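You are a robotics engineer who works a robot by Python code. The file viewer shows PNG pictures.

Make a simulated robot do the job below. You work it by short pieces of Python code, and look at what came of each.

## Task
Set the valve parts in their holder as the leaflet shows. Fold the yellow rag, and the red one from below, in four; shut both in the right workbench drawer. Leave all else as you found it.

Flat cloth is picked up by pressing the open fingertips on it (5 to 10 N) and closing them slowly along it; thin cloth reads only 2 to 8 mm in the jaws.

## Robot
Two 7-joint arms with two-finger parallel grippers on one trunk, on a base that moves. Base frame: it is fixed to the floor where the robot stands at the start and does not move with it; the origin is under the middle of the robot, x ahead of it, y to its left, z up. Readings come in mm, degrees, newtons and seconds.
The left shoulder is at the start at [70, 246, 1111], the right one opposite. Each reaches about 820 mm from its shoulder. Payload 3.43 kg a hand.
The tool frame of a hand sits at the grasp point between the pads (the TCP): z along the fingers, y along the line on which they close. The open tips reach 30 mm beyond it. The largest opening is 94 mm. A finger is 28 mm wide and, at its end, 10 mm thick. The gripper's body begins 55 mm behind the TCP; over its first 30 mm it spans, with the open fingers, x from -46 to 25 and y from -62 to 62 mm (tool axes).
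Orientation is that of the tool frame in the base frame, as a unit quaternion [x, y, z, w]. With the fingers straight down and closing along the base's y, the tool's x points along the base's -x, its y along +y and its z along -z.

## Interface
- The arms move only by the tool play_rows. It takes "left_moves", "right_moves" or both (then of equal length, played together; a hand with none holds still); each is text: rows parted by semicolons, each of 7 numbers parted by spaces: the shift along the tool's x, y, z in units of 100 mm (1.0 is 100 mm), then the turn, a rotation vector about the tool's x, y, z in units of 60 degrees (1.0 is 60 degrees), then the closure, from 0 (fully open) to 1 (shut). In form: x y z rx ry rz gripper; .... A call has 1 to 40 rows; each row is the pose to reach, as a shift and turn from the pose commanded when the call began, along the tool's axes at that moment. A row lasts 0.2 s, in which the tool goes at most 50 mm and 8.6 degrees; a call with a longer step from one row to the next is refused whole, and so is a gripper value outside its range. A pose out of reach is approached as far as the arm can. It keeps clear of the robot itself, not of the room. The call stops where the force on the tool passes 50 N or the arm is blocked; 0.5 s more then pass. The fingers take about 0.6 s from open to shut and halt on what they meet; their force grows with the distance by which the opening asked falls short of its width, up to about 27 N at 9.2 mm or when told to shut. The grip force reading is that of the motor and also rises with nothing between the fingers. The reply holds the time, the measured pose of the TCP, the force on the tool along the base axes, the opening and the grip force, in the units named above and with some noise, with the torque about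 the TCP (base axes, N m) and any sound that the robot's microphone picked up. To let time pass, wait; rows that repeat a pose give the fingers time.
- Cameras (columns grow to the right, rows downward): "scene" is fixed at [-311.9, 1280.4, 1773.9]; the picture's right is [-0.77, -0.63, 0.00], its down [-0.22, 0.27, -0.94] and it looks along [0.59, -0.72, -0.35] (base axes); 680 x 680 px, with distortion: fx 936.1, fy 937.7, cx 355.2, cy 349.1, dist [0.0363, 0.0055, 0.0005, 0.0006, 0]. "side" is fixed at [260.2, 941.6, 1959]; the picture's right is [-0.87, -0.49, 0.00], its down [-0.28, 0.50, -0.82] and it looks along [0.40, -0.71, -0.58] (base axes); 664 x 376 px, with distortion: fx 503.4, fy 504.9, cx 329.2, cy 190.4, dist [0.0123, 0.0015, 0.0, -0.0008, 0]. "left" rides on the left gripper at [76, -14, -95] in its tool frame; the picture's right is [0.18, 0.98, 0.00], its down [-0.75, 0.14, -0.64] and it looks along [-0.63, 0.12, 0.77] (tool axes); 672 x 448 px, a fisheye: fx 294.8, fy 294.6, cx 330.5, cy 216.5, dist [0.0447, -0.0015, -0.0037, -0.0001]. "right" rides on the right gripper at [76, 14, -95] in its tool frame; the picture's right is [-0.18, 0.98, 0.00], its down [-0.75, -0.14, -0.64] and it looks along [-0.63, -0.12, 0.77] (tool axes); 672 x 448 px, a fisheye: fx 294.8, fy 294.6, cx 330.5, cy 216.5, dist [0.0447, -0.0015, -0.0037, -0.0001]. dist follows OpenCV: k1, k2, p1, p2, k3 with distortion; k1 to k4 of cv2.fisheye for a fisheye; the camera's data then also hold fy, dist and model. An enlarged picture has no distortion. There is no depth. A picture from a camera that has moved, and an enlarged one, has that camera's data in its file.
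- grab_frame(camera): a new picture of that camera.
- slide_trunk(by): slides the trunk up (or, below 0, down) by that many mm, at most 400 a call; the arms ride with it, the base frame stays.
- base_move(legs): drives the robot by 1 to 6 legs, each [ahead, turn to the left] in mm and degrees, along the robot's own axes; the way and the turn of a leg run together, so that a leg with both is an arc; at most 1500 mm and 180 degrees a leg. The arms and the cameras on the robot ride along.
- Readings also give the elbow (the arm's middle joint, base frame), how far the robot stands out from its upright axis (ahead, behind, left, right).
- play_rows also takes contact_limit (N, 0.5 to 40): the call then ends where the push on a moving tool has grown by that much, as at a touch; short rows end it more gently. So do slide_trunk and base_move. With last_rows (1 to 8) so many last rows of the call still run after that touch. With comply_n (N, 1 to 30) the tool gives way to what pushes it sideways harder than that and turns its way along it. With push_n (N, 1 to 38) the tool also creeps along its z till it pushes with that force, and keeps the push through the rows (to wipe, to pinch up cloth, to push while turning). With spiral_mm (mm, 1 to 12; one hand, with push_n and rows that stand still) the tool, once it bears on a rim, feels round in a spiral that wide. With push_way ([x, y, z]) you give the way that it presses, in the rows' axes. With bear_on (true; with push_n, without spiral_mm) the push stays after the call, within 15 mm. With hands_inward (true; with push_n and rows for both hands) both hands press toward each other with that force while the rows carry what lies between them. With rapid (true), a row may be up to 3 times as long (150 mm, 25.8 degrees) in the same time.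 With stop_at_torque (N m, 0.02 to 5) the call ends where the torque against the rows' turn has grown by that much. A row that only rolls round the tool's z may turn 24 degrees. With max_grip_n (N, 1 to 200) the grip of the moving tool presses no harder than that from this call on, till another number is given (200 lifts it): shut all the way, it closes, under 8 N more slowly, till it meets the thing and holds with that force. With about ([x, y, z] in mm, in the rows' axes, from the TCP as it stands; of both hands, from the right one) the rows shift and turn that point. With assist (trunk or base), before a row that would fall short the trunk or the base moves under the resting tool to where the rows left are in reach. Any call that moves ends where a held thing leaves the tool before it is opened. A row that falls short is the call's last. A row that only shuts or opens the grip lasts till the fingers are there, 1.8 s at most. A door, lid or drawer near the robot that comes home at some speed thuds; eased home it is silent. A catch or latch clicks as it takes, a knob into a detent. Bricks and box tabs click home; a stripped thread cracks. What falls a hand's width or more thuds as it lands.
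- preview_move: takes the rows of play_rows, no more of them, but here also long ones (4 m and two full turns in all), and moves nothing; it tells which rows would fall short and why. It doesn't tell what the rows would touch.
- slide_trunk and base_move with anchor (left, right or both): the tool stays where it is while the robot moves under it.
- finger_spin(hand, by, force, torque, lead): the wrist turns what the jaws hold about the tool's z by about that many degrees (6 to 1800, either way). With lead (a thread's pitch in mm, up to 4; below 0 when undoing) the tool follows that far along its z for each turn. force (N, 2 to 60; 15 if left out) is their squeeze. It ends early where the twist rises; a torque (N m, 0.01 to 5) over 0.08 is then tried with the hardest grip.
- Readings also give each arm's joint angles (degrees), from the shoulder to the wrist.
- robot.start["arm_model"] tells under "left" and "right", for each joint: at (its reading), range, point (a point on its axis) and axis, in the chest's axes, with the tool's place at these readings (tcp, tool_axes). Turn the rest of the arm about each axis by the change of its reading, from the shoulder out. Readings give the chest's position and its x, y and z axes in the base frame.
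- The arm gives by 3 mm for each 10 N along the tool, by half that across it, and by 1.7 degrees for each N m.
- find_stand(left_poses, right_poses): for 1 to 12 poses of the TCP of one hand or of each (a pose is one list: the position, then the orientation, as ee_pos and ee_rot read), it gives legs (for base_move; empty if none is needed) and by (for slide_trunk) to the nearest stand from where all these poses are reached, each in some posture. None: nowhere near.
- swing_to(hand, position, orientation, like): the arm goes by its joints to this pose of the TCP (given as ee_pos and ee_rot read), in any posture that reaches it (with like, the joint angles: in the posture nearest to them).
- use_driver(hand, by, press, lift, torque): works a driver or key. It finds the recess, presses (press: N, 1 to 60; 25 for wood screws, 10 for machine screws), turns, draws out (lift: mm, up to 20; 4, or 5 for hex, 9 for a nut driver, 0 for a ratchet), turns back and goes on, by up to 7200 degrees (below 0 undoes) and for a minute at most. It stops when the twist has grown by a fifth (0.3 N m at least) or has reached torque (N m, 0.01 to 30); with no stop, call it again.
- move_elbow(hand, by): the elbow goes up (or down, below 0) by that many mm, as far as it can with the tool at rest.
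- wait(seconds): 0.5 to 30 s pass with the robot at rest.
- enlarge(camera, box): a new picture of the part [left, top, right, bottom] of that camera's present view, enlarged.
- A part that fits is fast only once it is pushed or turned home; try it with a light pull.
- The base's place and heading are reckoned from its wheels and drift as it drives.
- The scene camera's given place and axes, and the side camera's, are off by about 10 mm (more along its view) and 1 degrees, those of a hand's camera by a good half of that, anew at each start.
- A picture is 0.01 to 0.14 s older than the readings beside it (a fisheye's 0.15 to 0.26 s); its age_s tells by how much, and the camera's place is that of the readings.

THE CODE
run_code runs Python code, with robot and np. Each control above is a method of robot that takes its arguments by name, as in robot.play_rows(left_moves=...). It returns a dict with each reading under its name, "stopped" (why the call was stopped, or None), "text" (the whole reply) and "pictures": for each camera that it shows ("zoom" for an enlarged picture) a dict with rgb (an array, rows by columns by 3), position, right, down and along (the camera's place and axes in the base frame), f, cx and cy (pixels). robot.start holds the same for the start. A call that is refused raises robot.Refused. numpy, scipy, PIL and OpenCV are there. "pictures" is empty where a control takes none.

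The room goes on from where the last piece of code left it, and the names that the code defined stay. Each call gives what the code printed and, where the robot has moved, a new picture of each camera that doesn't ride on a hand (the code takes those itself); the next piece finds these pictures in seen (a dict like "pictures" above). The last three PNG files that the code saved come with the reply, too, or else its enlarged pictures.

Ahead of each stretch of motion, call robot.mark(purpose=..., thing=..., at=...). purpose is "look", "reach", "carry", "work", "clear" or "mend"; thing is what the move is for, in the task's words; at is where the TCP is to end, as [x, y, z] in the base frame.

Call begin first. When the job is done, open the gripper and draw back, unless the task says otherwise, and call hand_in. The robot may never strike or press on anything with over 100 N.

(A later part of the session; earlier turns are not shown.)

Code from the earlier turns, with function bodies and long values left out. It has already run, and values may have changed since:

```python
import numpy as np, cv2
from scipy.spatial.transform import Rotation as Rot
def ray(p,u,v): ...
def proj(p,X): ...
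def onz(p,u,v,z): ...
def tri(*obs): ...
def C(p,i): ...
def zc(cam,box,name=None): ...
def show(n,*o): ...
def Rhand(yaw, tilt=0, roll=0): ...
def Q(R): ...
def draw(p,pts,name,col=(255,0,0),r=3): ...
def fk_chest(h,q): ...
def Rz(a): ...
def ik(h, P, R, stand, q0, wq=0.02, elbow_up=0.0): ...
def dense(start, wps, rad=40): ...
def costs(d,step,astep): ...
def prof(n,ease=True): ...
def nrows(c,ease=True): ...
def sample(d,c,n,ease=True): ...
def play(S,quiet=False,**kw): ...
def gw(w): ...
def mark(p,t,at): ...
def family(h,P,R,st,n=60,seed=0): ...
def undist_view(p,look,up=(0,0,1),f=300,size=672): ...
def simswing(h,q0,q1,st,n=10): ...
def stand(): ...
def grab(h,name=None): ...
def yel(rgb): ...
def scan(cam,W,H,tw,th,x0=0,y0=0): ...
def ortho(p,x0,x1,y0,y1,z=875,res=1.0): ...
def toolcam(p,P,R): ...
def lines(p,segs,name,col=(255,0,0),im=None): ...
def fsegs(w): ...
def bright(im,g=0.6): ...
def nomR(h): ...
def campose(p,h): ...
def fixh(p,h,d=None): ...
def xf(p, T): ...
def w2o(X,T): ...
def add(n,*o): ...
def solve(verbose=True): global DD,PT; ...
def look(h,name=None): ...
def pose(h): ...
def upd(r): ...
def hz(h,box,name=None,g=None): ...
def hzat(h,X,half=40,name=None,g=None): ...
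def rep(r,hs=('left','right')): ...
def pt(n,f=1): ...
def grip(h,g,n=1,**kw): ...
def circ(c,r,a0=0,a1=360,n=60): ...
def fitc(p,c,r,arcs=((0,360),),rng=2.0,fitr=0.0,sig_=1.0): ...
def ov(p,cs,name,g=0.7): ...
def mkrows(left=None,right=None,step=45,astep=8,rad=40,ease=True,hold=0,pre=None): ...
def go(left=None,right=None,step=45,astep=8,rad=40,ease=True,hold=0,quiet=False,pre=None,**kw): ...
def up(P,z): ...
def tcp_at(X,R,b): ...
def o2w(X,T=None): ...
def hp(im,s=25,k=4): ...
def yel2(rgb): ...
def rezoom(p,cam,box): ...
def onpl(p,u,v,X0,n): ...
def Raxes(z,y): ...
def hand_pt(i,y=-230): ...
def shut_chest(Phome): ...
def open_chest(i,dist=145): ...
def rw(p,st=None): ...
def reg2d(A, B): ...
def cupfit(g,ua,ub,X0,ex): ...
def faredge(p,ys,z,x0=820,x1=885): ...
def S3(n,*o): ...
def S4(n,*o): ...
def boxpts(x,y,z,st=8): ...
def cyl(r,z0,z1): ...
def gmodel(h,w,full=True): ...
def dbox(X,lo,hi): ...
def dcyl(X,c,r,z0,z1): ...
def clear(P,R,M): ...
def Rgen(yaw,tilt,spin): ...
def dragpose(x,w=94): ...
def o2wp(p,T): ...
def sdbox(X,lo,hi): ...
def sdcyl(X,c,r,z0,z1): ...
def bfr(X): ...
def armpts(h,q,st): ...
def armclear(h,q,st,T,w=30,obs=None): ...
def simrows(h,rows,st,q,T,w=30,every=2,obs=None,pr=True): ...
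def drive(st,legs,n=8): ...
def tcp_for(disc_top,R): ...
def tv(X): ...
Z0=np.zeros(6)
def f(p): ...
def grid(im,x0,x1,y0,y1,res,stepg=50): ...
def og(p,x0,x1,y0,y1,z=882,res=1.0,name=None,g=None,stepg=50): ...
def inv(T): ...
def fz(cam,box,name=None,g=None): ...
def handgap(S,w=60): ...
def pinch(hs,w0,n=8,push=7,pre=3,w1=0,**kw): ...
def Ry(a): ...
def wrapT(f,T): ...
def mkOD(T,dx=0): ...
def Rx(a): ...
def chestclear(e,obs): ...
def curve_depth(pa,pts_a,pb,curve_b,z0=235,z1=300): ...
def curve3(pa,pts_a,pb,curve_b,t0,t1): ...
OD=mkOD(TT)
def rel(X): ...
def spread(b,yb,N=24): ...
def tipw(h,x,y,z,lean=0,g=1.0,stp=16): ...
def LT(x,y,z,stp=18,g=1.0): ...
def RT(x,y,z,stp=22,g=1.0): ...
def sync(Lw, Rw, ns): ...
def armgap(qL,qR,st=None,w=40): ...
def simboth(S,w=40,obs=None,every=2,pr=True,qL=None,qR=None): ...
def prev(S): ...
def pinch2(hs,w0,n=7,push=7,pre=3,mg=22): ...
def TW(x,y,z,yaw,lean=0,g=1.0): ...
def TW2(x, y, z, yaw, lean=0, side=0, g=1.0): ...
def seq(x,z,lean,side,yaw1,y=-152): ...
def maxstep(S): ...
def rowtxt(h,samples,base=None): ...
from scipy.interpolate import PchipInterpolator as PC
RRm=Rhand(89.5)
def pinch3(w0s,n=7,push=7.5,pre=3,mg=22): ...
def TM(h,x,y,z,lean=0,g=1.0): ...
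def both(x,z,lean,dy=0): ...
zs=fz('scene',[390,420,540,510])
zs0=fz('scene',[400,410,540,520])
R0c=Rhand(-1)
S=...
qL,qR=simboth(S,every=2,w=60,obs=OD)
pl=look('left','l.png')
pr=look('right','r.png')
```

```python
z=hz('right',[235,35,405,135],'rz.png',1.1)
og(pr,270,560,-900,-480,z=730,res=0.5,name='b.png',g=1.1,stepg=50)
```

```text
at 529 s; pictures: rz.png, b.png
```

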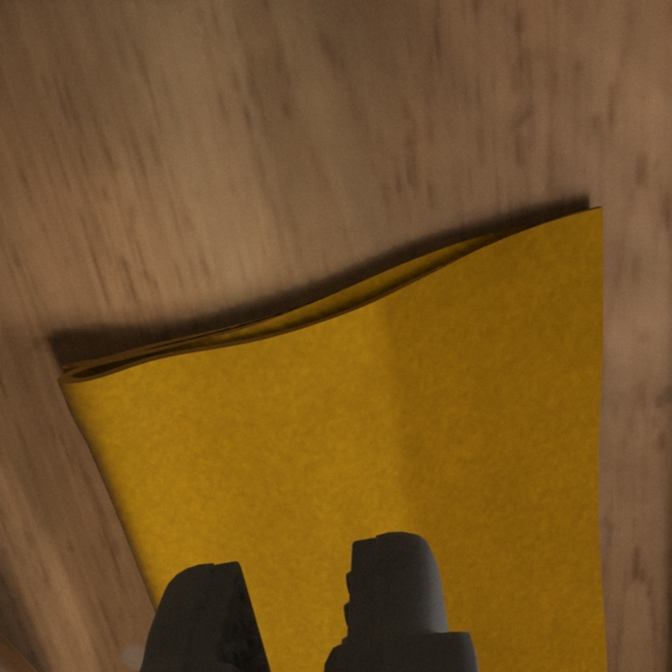

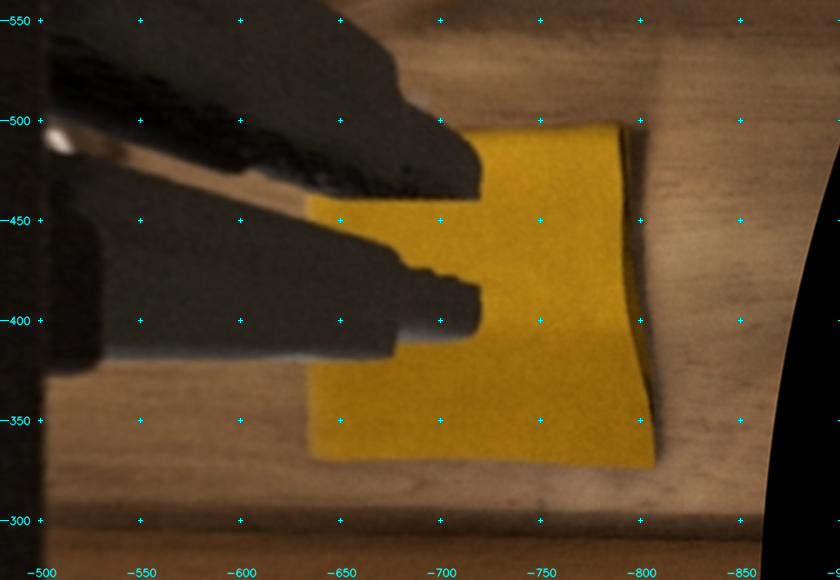

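```python
mark('work','red rag',[597,-213,913])
rows=[(np.array([597,-213,z],float),R0c,gw(64)) for z in (922,918,916,914,912,910,908,906)]
r=play({'left':rows},contact_limit=4)
if r['stopped']:
    r=pinch3({'left':64},n=8,push=8.5)
pl=look('left','l.png')
zs=fz('scene',[400,410,540,520],'s1.png',1.3)
og(pl,490,700,-400,-50,z=882,res=0.4,name='a.png',g=1.0,stepg=20)
```

```text
t 531.4 stopped: stopped in row 8 (left hand): the force on the tool changed by as much as was asked; the commanded pose now lies on the row's line, as far along as the tool got
  left [596.94, -213.33, 912.29] z [0.005, -0.0, -1.0] w 63.9 gf 0.1 F [-0.1, 0.5, 1.6] M [-0.03, -0.02, -0.02] elb [435.0, 62.0, 1211.0] q [ 87.  26.  73.  88. -68. -84.  88.]
  | left joints allow a turn about the tool's z of: [260.0, -140.0]
  | stopped in row 8 (left hand): the force on the tool changed by as much as was asked; the commanded pose now lies on the row's line, as far along as the tool got
  chest [85.8, -277.9, 1235.7]
t 536.2 stopped: None
  left [596.58, -214.74, 912.07] z [0.003, -0.007, -1.0] w 3.1 gf 26.7 F [0.1, -1.1, 8.4] M [-0.03, 0.08, -0.03] elb [436.0, 61.0, 1211.0] q [ 87.  26.  73.  88. -68. -84.  88.]
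  | left joints allow a turn about the tool's z of: [260.0, -140.0]
  chest [84.7, -278.4, 1235.8]
at 536 s; pictures: scene, side, l.png, s1.png, a.png
```

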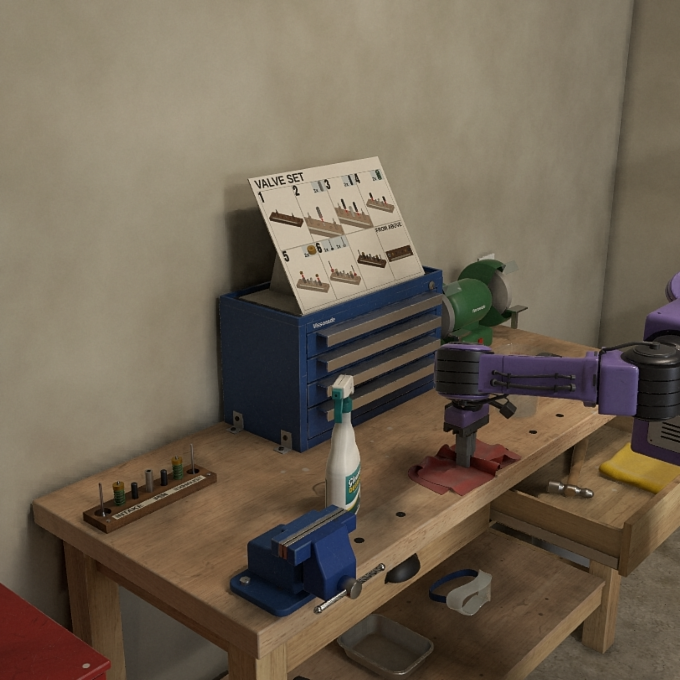

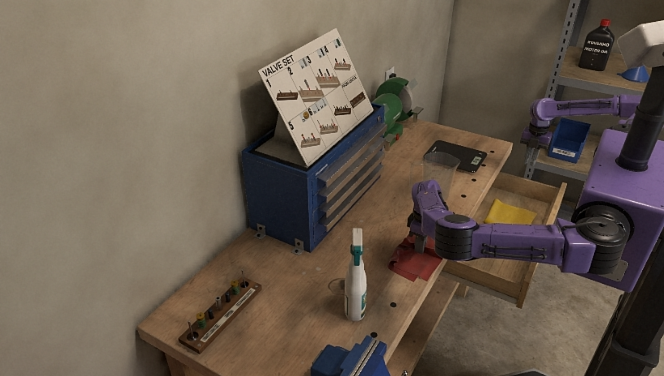

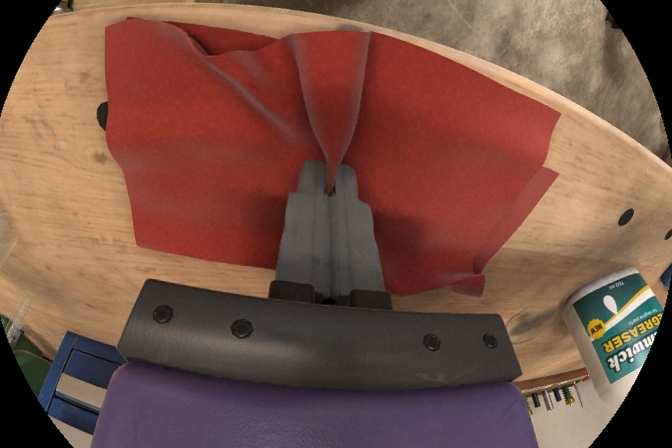

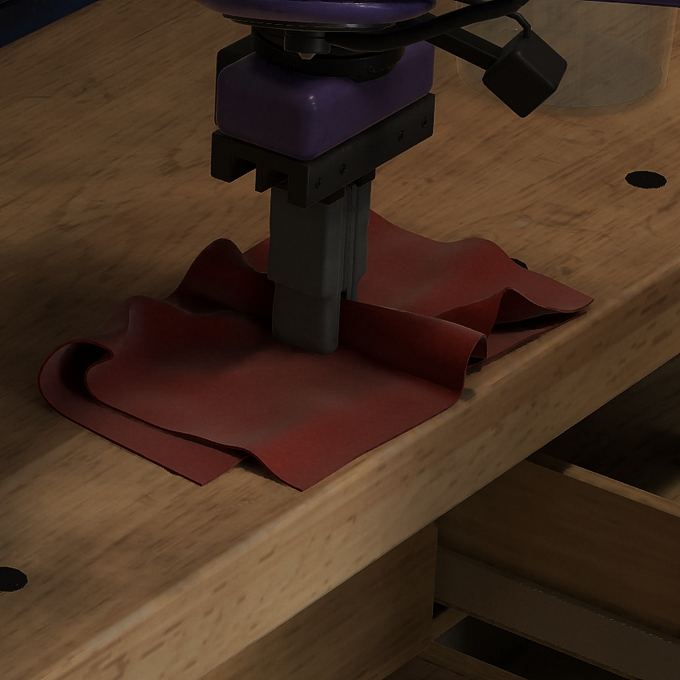

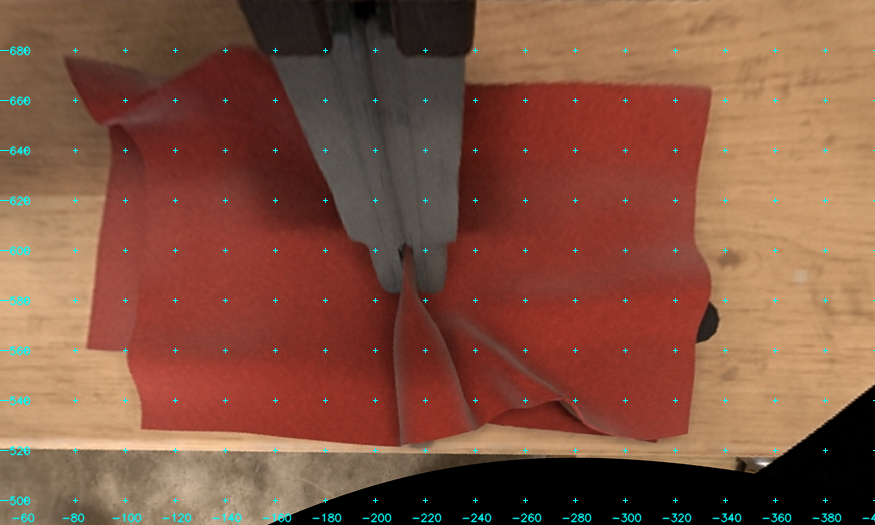

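```python
mark('carry','red rag',[500,-290,1060])
S=mkrows(left=[([596,-215,985],R0c,1.0,22),([570,-235,1055],R0c,1.0,26),([500,-290,1062],R0c,1.0,26)],step=26)
maxstep(S); simboth(S,every=3,w=10,obs=OD)
r=play(S)
pl=look('left','l.png')
zs=fz('scene',[470,370,590,490],'s1.png',1.3)
zd=fz('side',[425,185,495,265],'s2.png',1.8)
```

```text
left max mm 23.7 max deg 0.1
0 [[597, -215, 920]] e 0 0 gap 343 (12, 'benchtop') (114, 'benchtop') [88, 26, 73, 89, -67, -85, 88] [78, 109, 88, 117, -66, -90, -57]
3 [[594, -216, 976]] e 0 0 gap 343 (67, 'benchtop') (114, 'benchtop') [94, 27, 74, 92, -60, -90, 91] [78, 109, 88, 117, -66, -90, -57]
6 [[573, -232, 1038]] e 0 0 gap 343 (130, 'benchtop') (114, 'benchtop') [101, 27, 76, 97, -52, -96, 97] [78, 109, 88, 117, -66, -90, -57]
9 [[522, -273, 1060]] e 0 0 gap 280 (152, 'benchtop') (114, 'benchtop') [105, 23, 77, 104, -49, -96, 107] [78, 109, 88, 117, -66, -90, -57]
11 [[500, -290, 1062]] e 0 0 gap 252 (154, 'benchtop') (114, 'benchtop') [106, 20, 77, 106, -48, -95, 111] [78, 109, 88, 117, -66, -90, -57]
t 539.1 stopped: None
  left [501.4, -289.4, 1058.05] z [-0.004, 0.003, -1.0] w 3.1 gf 26.8 F [0.1, 0.6, -0.4] M [-0.06, 0.02, -0.02] elb [435.0, 35.0, 1307.0] q [106.  21.  77. 105. -49. -94. 111.]
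  | left joints allow a turn about the tool's z of: [320.0, -120.0]
  chest [85.7, -278.3, 1236.6]
at 540 s; pictures: scene, side, l.png, s1.png, s2.png
```

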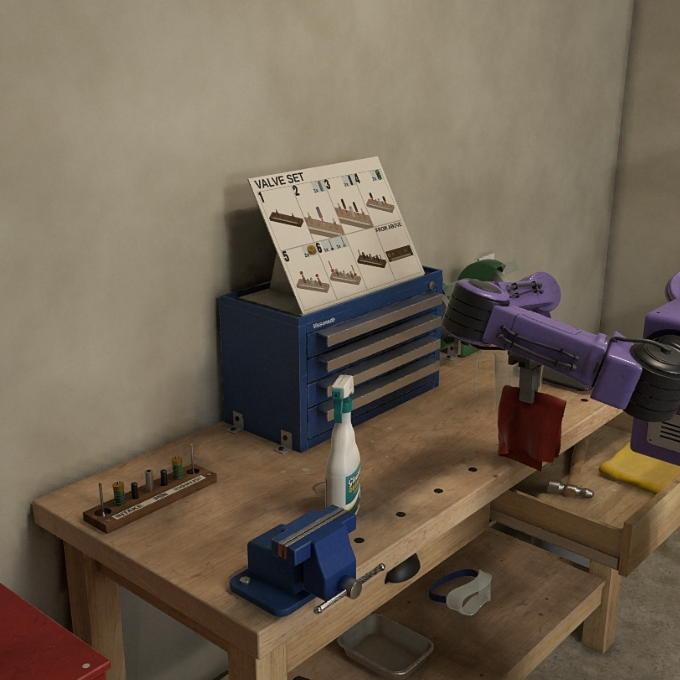

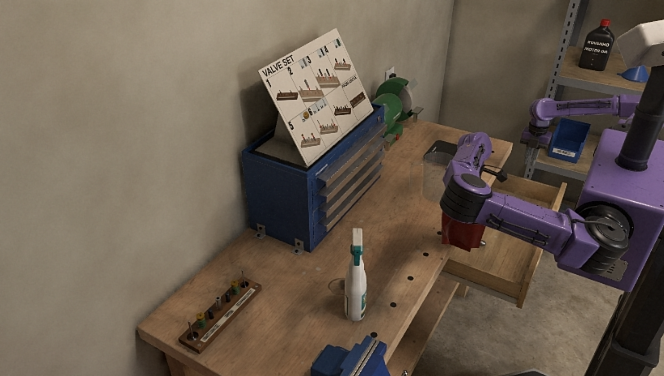

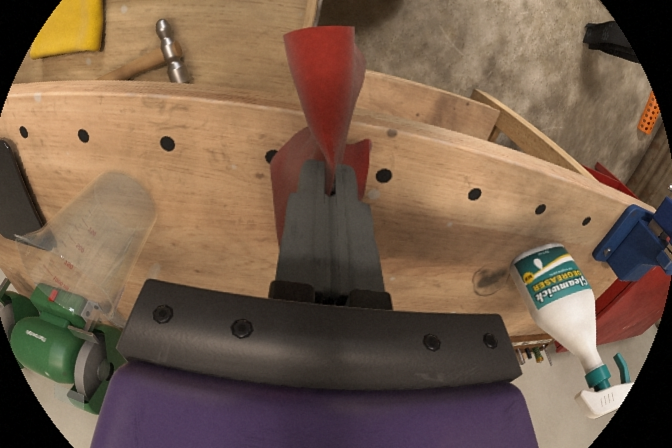

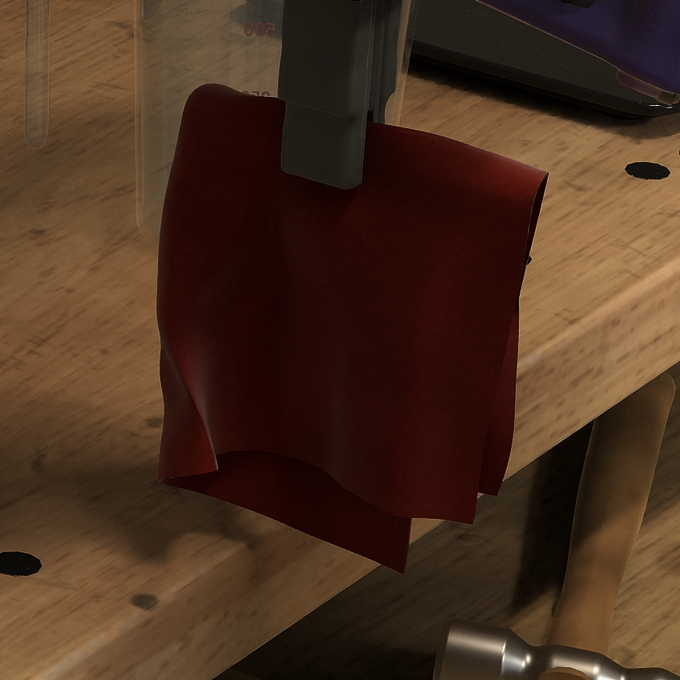

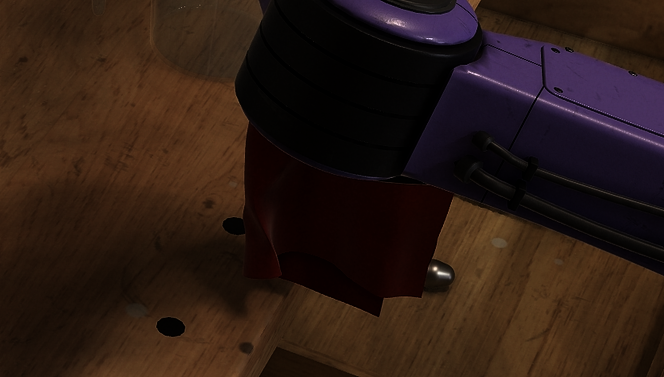

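```python
zs=fz('scene',[490,410,570,480],'s1.png',1.9)
zd=fz('side',[435,215,495,260],'s2.png',2.4)
pr=look('right','r.png')
print(proj(pr,np.array([480,-290,920.])))
```

```text
[332.8 398.2]
at 540 s; pictures: s1.png, s2.png, r.png
```

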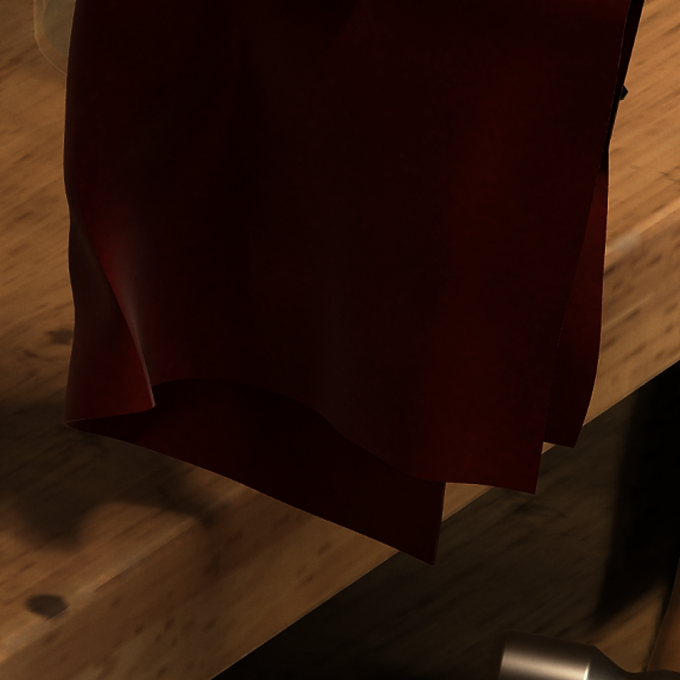

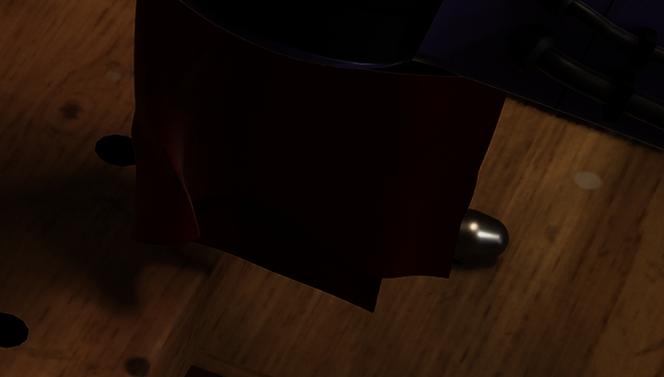

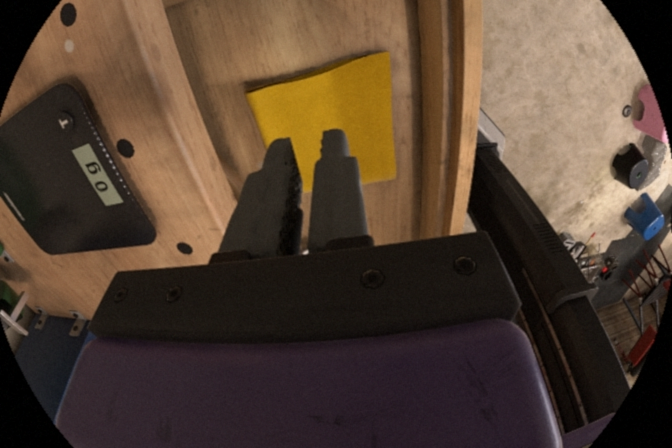

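```python
print('inner-left corner',tri((zs,433,565),(zd,374,311)))
print('outer-left corner',tri((zs,535,493),(zd,448,278)))
print('crease bottom',tri((zs,65,424),(zd,133,240)))
print('flare',tri((zs,155,405),(zd,199,238)))
for y in (-280,-290,-300,-310):
    o,d=ray(zs,574,448); print('third',np.round(o+d*(y-o[1])/d[1]))
zs0=fz('scene',[470,370,590,490])
for nm,uv in (('top front',(548,173)),('top back',(195,90))):
    o,d=ray(zs0,*uv); print(nm,np.round(o+d*(-289-o[1])/d[1]))
```

```text
inner-left corner (array([ 454.5, -279.2,  886.5]), [0.1841291606461106, 0.18412916064581158])
outer-left corner (array([ 431. , -280.8,  912.4]), [0.269724465849344, 0.269724465849499])
crease bottom (array([ 540.1, -250.2,  907. ]), [0.2026786731003589, 0.20267867309994328])
flare (array([ 515.4, -248.3,  920.4]), [0.600142913511957, 0.6001429135120604])
third [ 422. -280.  928.]
third [ 426. -290.  922.]
third [ 431. -300.  917.]
third [ 436. -310.  912.]
top front [ 417. -289. 1049.]
top back [ 557. -289. 1043.]
at 540 s; pictures: 1196_zoom.png
```

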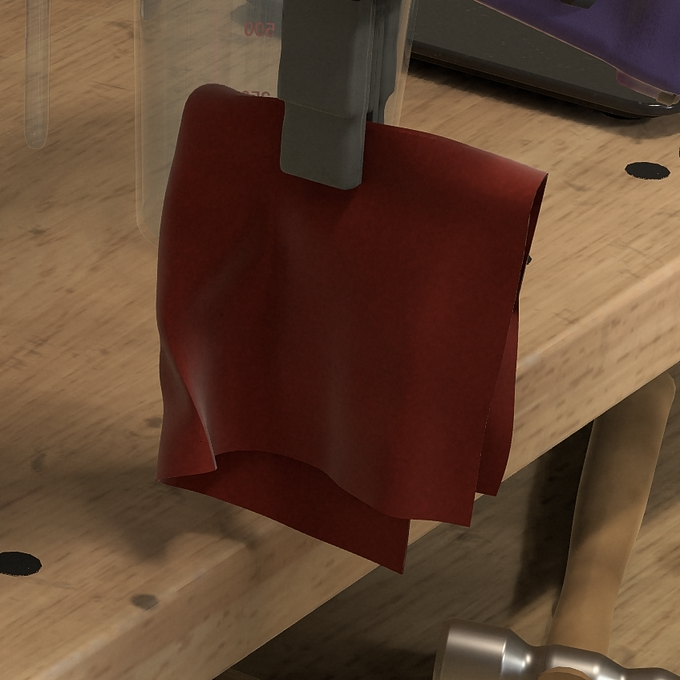

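```python
zd=fz('side',[435,170,575,310])
og(zd,230,580,-960,-280,z=721,res=0.8,name='a.png',g=1.2,stepg=50)
og(pr,230,580,-960,-280,z=721,res=0.8,name='b.png',g=1.1,stepg=50)
og(pl,230,580,-960,-280,z=735,res=0.8,name='c.png',g=1.0,stepg=50)
print([ (k,OD[k]) for k in ()])
for k in ('dfront','dleft','dfloor'):
    g=np.array([[x,-500,760] for x in range(240,320,10)],float) if k=='dfront' else (np.array([[380,y,800] for y in range(-370,-290,10)],float) if k=='dleft' else np.array([[380,-500,z] for z in range(700,740,5)],float))
    print(k,np.round(OD[k](g)))
print('dleft top',np.round(OD['dleft'](np.array([[380,-325,z] for z in range(790,850,10)],float))))
```

```text
[]
dfront [ 16.   6.  -4. -14. -10.   0.  10.  20.]
dleft [ 35.  25.  15.   5.  -5. -15.  -9.   1.]
dfloor [ 6.  1. -4. -9. -4.  1.  6. 11.]
dleft top [-10. -10.  -5.   5.  15.  25.]
at 540 s; pictures: a.png, b.png, c.png
```

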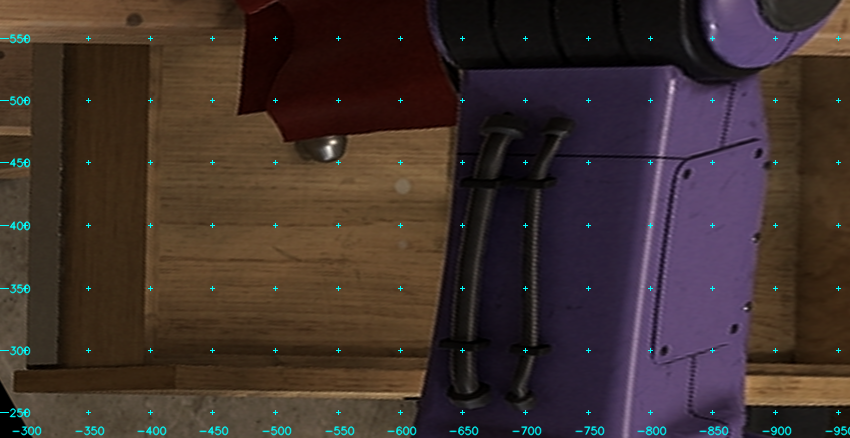

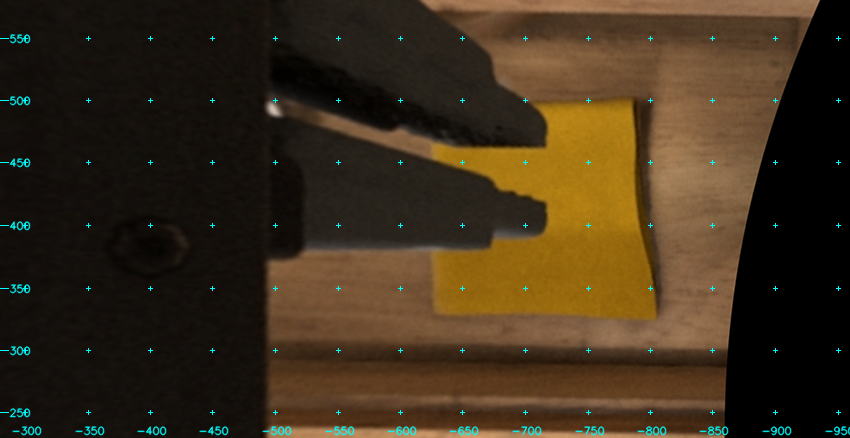

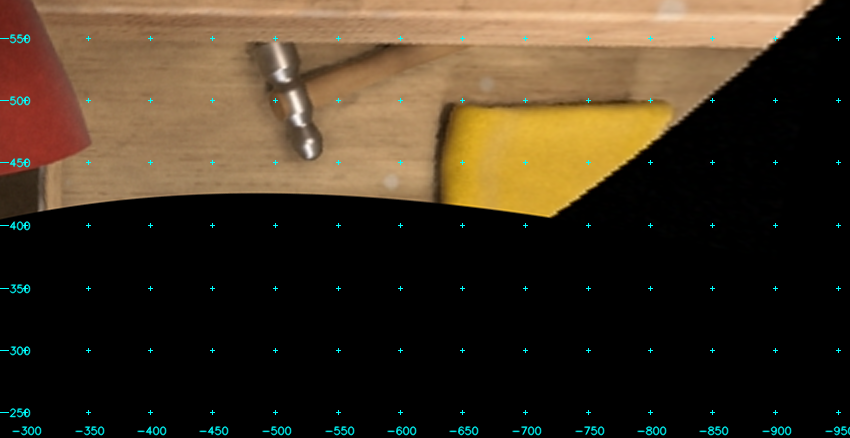

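```python
def TD(x,y,z,side,fw=0,yaw=-1,g=1.0): return TW2(x,y,z,yaw,fw,side,g)
def sync1(h,W,ns):
    P0,R0=pose(h); pts=[P0]+[w[0] for w in W]; Rs=[R0]+[w[1] for w in W]
    from scipy.spatial.transform import Slerp
    t=np.concatenate([[0],np.cumsum(ns)]); f=PC(t,np.array(pts)); sl=Slerp(t,Rot.from_matrix(np.array(Rs)))
    N=int(t[-1]); u=np.arange(1,N+1)/N; u=0.5*u+0.5*(3*u**2-2*u**3)
    return {h:[(f(v*N),sl(min(v*N,t[-1])).as_matrix(),W[-1][2]) for v in u]}
Wc=[TD(430,-410,1012,12),TD(385,-545,950,28),TD(377,-612,886,38)]
Wl=[TD(378,-585,856,38),TD(382,-548,830,37),TD(383,-510,790,35),TD(383,-484,757,32),TD(383,-470,741,30)]
S=sync1('left',Wc+Wl,[4,5,4,3,3,3,3,2])
maxstep(S); simboth(S,every=2,w=10,obs=OD); prev(S)
```

```text
left max mm 35.0 max deg 3.7
0 [[490, -306, 1057]] e 0 0 gap 236 (149, 'benchtop') (113, 'benchtop') [105, 19, 77, 106, -50, -92, 113] [78, 109, 87, 117, -66, -90, -57]
2 [[462, -347, 1053]] e 0 0 gap 196 (148, 'benchtop') (113, 'benchtop') [104, 14, 79, 107, -54, -87, 116] [78, 109, 87, 117, -66, -90, -57]
4 [[434, -396, 1043]] e 0 0 gap 155 (148, 'benchtop') (113, 'benchtop') [101, 8, 80, 106, -60, -81, 120] [78, 109, 87, 117, -66, -90, -57]
6 [[410, -452, 1024]] e 0 0 gap 122 (143, 'benchtop') (113, 'benchtop') [97, 1, 80, 102, -69, -73, 123] [78, 109, 87, 117, -66, -90, -57]
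8 [[390, -510, 992]] e 0 0 gap 112 (134, 'benchtop') (113, 'benchtop') [90, -7, 78, 96, -81, -64, 124] [78, 109, 87, 117, -66, -90, -57]
10 [[381, -560, 953]] e 0 0 gap 122 (120, 'dfront') (113, 'benchtop') [83, -14, 75, 87, -92, -54, 122] [78, 109, 87, 117, -66, -90, -57]
12 [[377, -593, 911]] e 0 0 gap 139 (90, 'dfront') (113, 'benchtop') [75, -18, 72, 78, -102, -44, 119] [78, 109, 87, 117, -66, -90, -57]
14 [[378, -574, 885]] e 0 0 gap 160 (79, 'dfront') (113, 'benchtop') [73, -15, 69, 80, -107, -41, 120] [78, 109, 87, 117, -66, -90, -57]
16 [[381, -545, 865]] e 0 0 gap 182 (78, 'dfront') (113, 'benchtop') [72, -11, 67, 84, -111, -40, 121] [78, 109, 87, 117, -66, -90, -57]
18 [[383, -515, 840]] e 0 0 gap 208 (71, 'dfront') (113, 'benchtop') [70, -6, 65, 87, -114, -38, 121] [78, 109, 87, 117, -66, -90, -57]
20 [[383, -490, 811]] e 0 0 gap 233 (51, 'dfront') (113, 'benchtop') [68, -4, 63, 87, -117, -37, 121] [78, 109, 87, 117, -66, -90, -57]
22 [[383, -474, 790]] e 0 0 gap 248 (32, 'dfront') (113, 'benchtop') [67, -3, 61, 87, -117, -37, 120] [78, 109, 87, 117, -66, -90, -57]
24 [[383, -463, 776]] e 0 0 gap 259 (18, 'dfloor') (113, 'benchtop') [67, -2, 60, 86, -117, -37, 120] [78, 109, 87, 117, -66, -90, -57]
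26 [[383, -455, 767]] e 0 0 gap 265 (9, 'dfloor') (113, 'benchtop') [66, -2, 59, 86, -117, -37, 119] [78, 109, 87, 117, -66, -90, -57]
every row is in reach
at 540 s; pictures: scene, side
```

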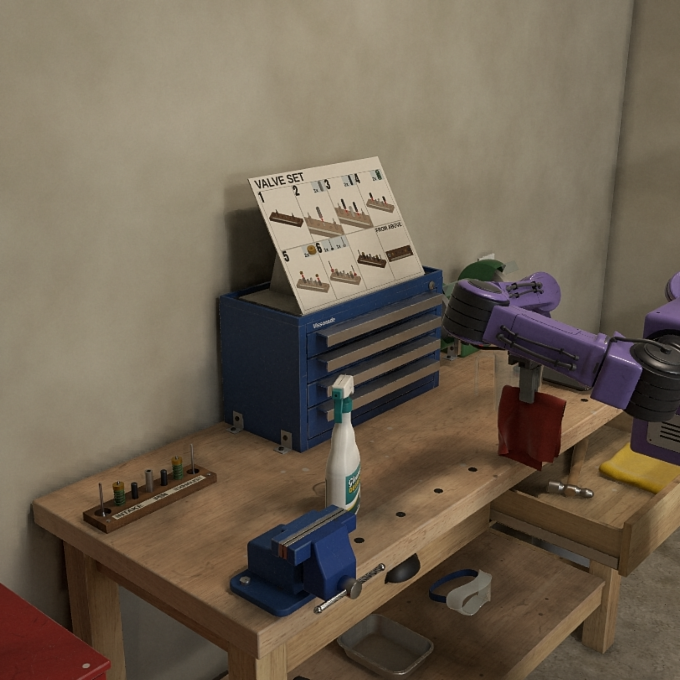

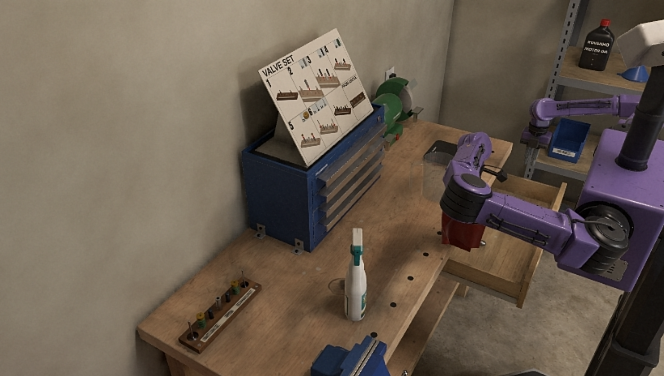

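```python
q=np.array([66,-2,59,86,-117,-37,119.])
for fw,z in ((0,741),(0,746),(-4,745)):
    P,R,_=TD(383,-470,z,30,fw); q2,e,_=ik('left',P,R,stand(),q)
    print(fw,z,[armclear('left',q2,stand(),Z0,36,{k:OD[k]}) for k in ('dfront','dleft','dfloor','benchtop')])
S=sync1('left',Wc,[5,5,5]); maxstep(S)
mark('carry','red rag',[383,-455,771])
r=play(S)
pl=look('left','l.png'); pr=look('right','r.png')
zs=fz('scene',[540,400,680,520],'s1.png',1.3)
```

```text
0 741 [(11, 'dfront'), (19, 'dleft'), (3, 'dfloor'), (74, 'benchtop')]
0 746 [(16, 'dfront'), (22, 'dleft'), (8, 'dfloor'), (75, 'benchtop')]
-4 745 [(21, 'dfront'), (22, 'dleft'), (6, 'dfloor'), (62, 'benchtop')]
left max mm 41.2 max deg 4.0
t 543.4 stopped: None
  left [376.32, -593.33, 909.91] z [-0.003, -0.612, -0.791] w 3.1 gf 26.6 F [-2.2, 2.2, -2.1] M [-0.3, -0.32, 0.28] elb [413.0, -156.0, 1155.0] q [  74.  -18.   72.   78. -102.  -44.  118.]
  | left joints allow a turn about the tool's z of: [290.0, -60.0]
  chest [85.8, -278.1, 1235.8]
at 545 s; pictures: scene, side, l.png, r.png, s1.png
```

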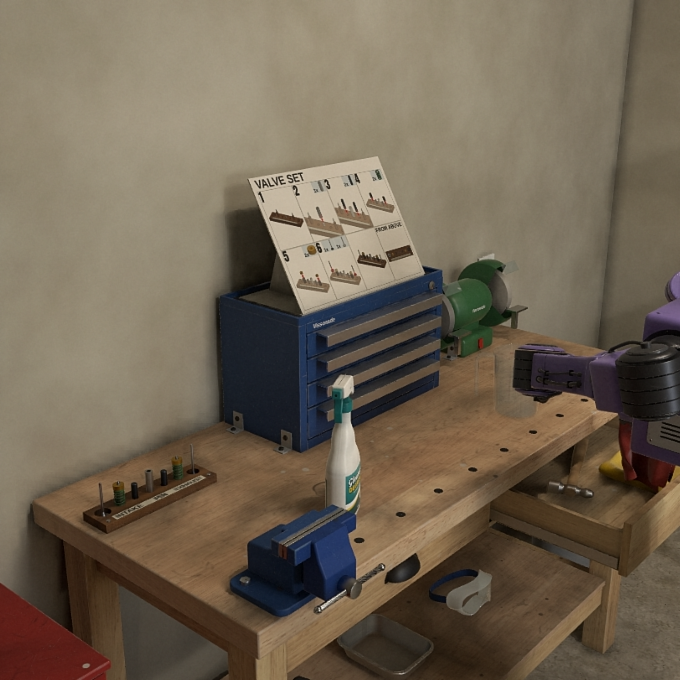

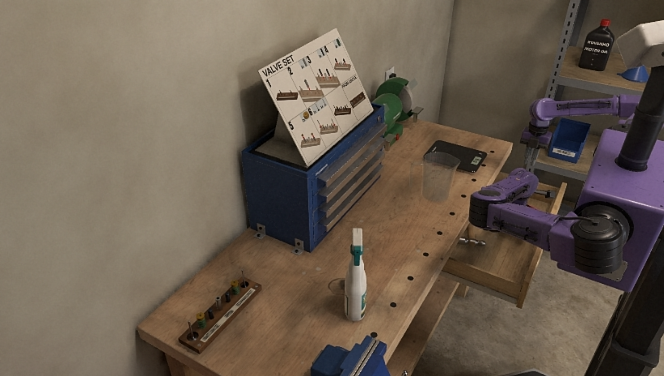

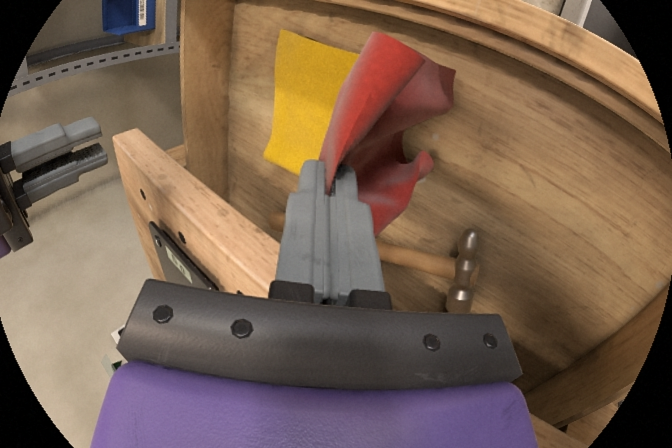

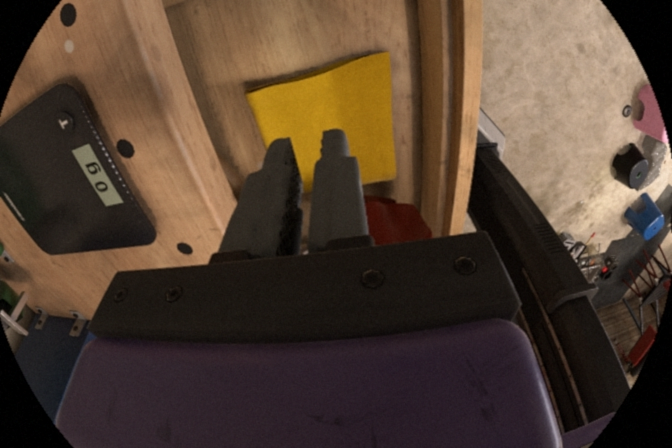

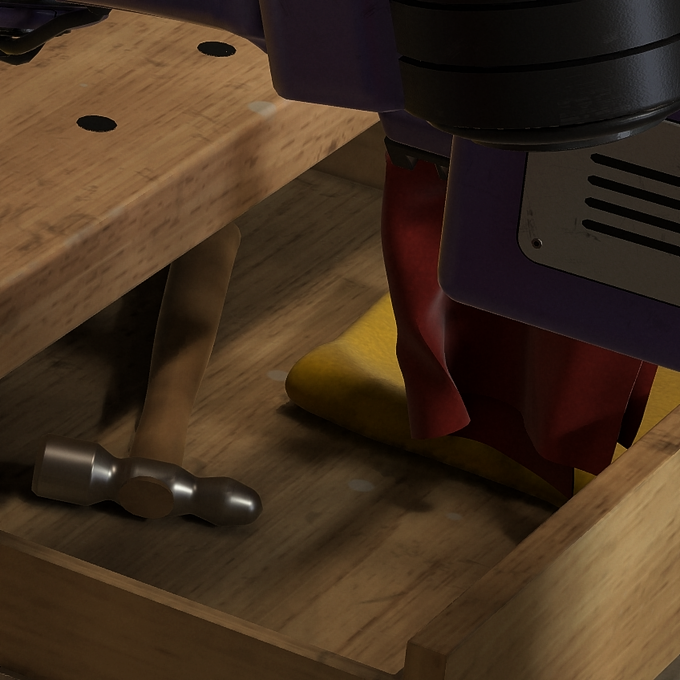

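```python
zl=hz('left',[320,15,480,245],'lz.png',1.0)
zs1=fz('scene',[612,440,680,500],'s1.png',1.2)
zr=hz('right',[360,180,450,250],'rz.png',1.3)
```

```text
at 545 s; pictures: lz.png, s1.png, rz.png
```

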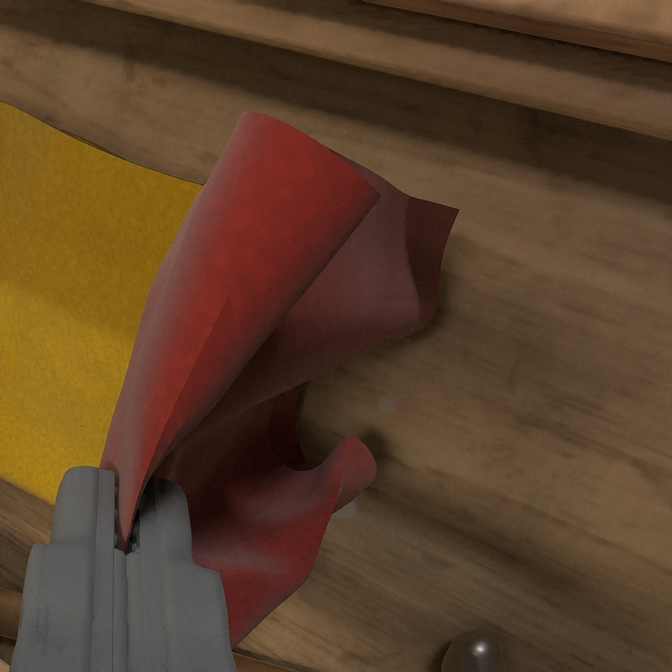

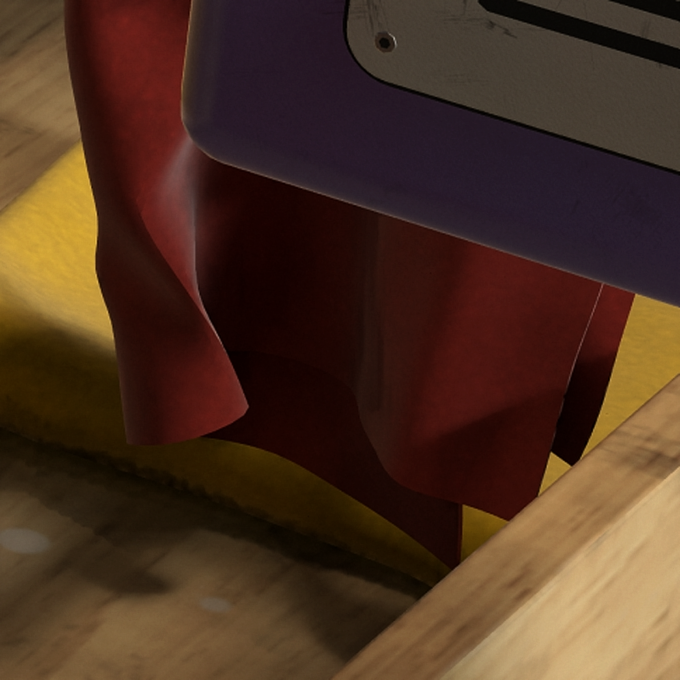

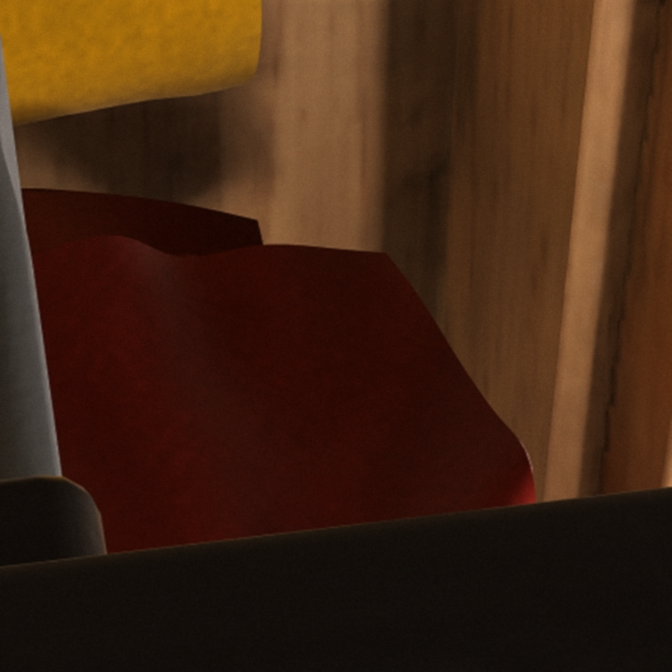

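```python
print('inner-left corner',tri((zs1,459,575),(zr,258,220)), tri((zs1,459,575),(zl,458,209)))
print('outer-left corner',tri((zs1,535,525),(zl,458,209)),tri((zs1,535,525),(zl,409,195)))
print('outer-right corner',tri((zs1,574,466),(zr,386,253)))
print('flare',tri((zs1,248,408),(zl,352,436)))
print('crease bottom',tri((zs1,128,443),(zl,372,482)))
print('front bend',tri((zs1,395,483),(zl,425,325)))
print('top front',[np.round(onz(zl,380,194,z)) for z in (880,890,900)])
```

```text
inner-left corner (array([ 332.3, -608.4,  743.4]), [1.0045916420296388, 1.004591642029516]) (array([ 322.8, -600.7,  748.5]), [5.36725298902873, 5.367252989028724])
outer-left corner (array([ 314.5, -599. ,  766.2]), [1.7433595401238184, 1.7433595401239668]) (array([ 317.4, -614.6,  758.2]), [0.5595212402204469, 0.5595212402203247])
outer-right corner (array([ 313.6, -619.7,  772.5]), [0.7112545591679359, 0.7112545591678276])
flare (array([ 381.3, -599.7,  772.4]), [1.0094640302324058, 1.0094640302323985])
crease bottom (array([ 401.5, -589.9,  759. ]), [1.6402928884630525, 1.6402928884631542])
front bend (array([ 344. , -593.6,  768.6]), [1.0994418379503144, 1.0994418379502102])
top front [array([ 306., -583.,  880.]), array([ 305., -580.,  890.]), array([ 304., -577.,  900.])]
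at 545 s; pictures: none, as the robot has not moved
```

```python
Wl=[TD(377,-604,868,40),TD(381,-584,848,41),TD(384,-548,839,40),TD(385,-518,818,38),TD(385,-494,786,35,-1),TD(385,-477,758,32,-3),TD(385,-468,746,30,-4)]
S=sync1('left',Wl,[2,2,3,2,2,2,2]); maxstep(S); simboth(S,every=3,w=10,obs=OD)
r=play(S)
pl=look('left','l.png'); pr=look('right','r.png')
zs=fz('scene',[540,430,680,540],'s1.png',1.2)
```

```text
left max mm 23.8 max deg 1.9
0 [[376, -592, 904]] e 0 0 gap 143 (86, 'dfront') (113, 'benchtop') [73, -18, 72, 78, -104, -43, 118] [78, 109, 87, 117, -66, -90, -57]
3 [[380, -572, 876]] e 0 0 gap 173 (79, 'dfront') (113, 'benchtop') [70, -14, 69, 80, -111, -38, 119] [78, 109, 87, 117, -66, -90, -57]
6 [[384, -530, 863]] e 0 0 gap 198 (78, 'dfront') (113, 'benchtop') [70, -6, 68, 88, -116, -37, 121] [78, 109, 87, 117, -66, -90, -57]
9 [[385, -481, 817]] e 0 0 gap 238 (58, 'dleft') (113, 'benchtop') [69, -1, 63, 90, -116, -36, 119] [78, 109, 87, 117, -66, -90, -57]
12 [[387, -458, 779]] e 0 0 gap 268 (21, 'dfloor') (113, 'benchtop') [68, -2, 59, 86, -108, -34, 110] [78, 109, 87, 117, -66, -90, -57]
14 [[387, -453, 772]] e 0 0 gap 273 (14, 'dfloor') (113, 'benchtop') [68, -2, 59, 85, -105, -34, 108] [78, 109, 87, 117, -66, -90, -57]
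t 547.9 stopped: None
  left [386.33, -454.43, 771.31] z [-0.068, -0.502, -0.862] w 3.1 gf 26.8 F [-1.9, 1.6, -0.8] M [-0.25, -0.27, 0.23] elb [424.0, -78.0, 1120.0] q [  69.   -3.   57.   84. -106.  -32.  109.]
  | left joints allow a turn about the tool's z of: [330.0, -70.0]
  chest [85.8, -278.1, 1236.8]
at 548 s; pictures: scene, side, l.png, r.png, s1.png
```

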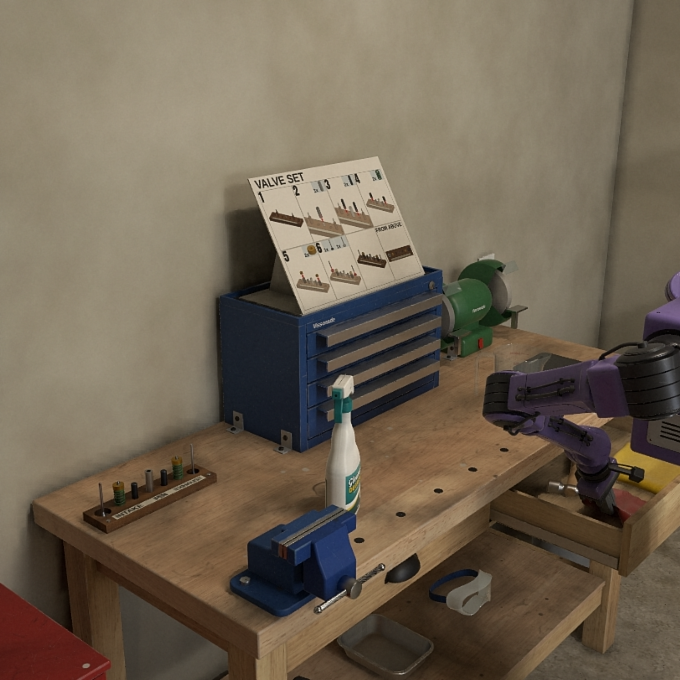

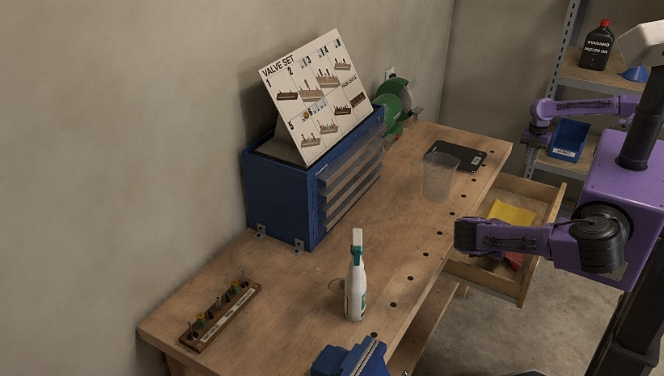

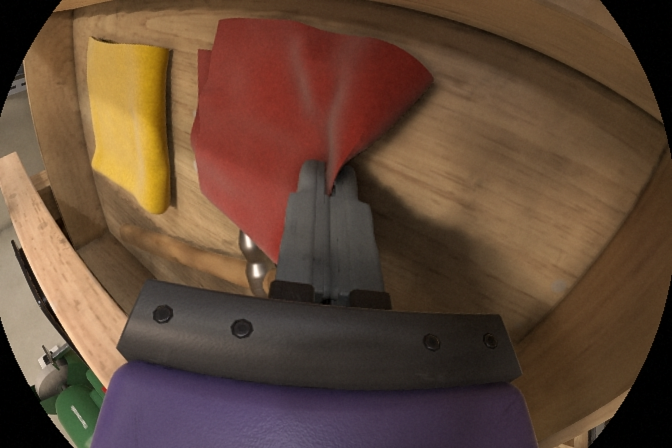

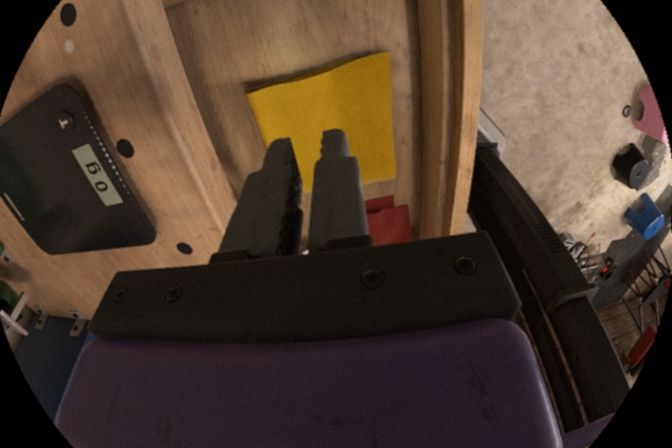

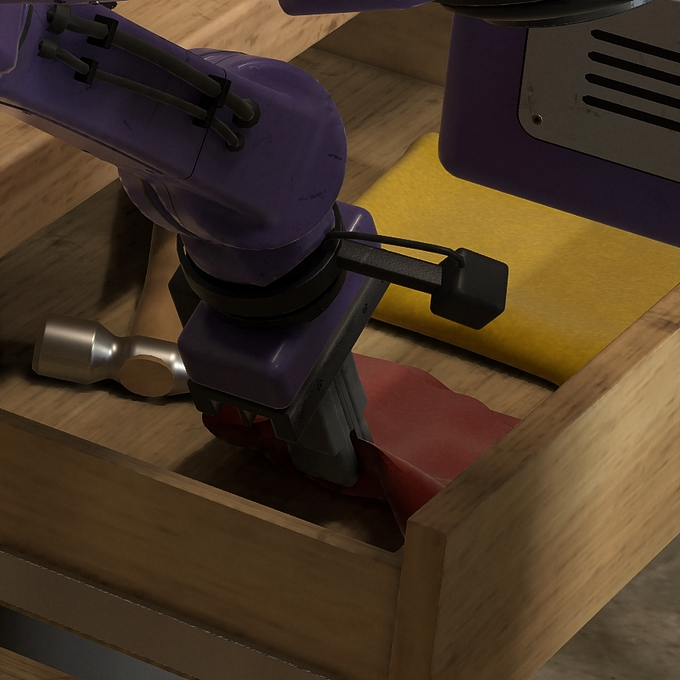

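```python
mark('clear','red rag',[390,-400,960])
Pl,Rl=pose('left')
r=play({'left':[(Pl,Rl,gw(w)) for w in (18,32,32)]},max_grip_n=200)
pl=look('left','l.png')
z=hz('left',[170,0,470,290],'lz.png',1.0)
```

```text
t 549.1 stopped: None
  left [386.48, -454.6, 771.11] z [-0.068, -0.501, -0.863] w 32.1 gf 0.0 F [-2.0, 1.6, -0.9] M [-0.23, -0.28, 0.22] elb [424.0, -78.0, 1120.0] q [  69.   -3.   57.   84. -106.  -32.  109.]
  | left joints allow a turn about the tool's z of: [330.0, -70.0]
  chest [85.8, -278.1, 1236.8]
at 549 s; pictures: scene, side, l.png, lz.png
```

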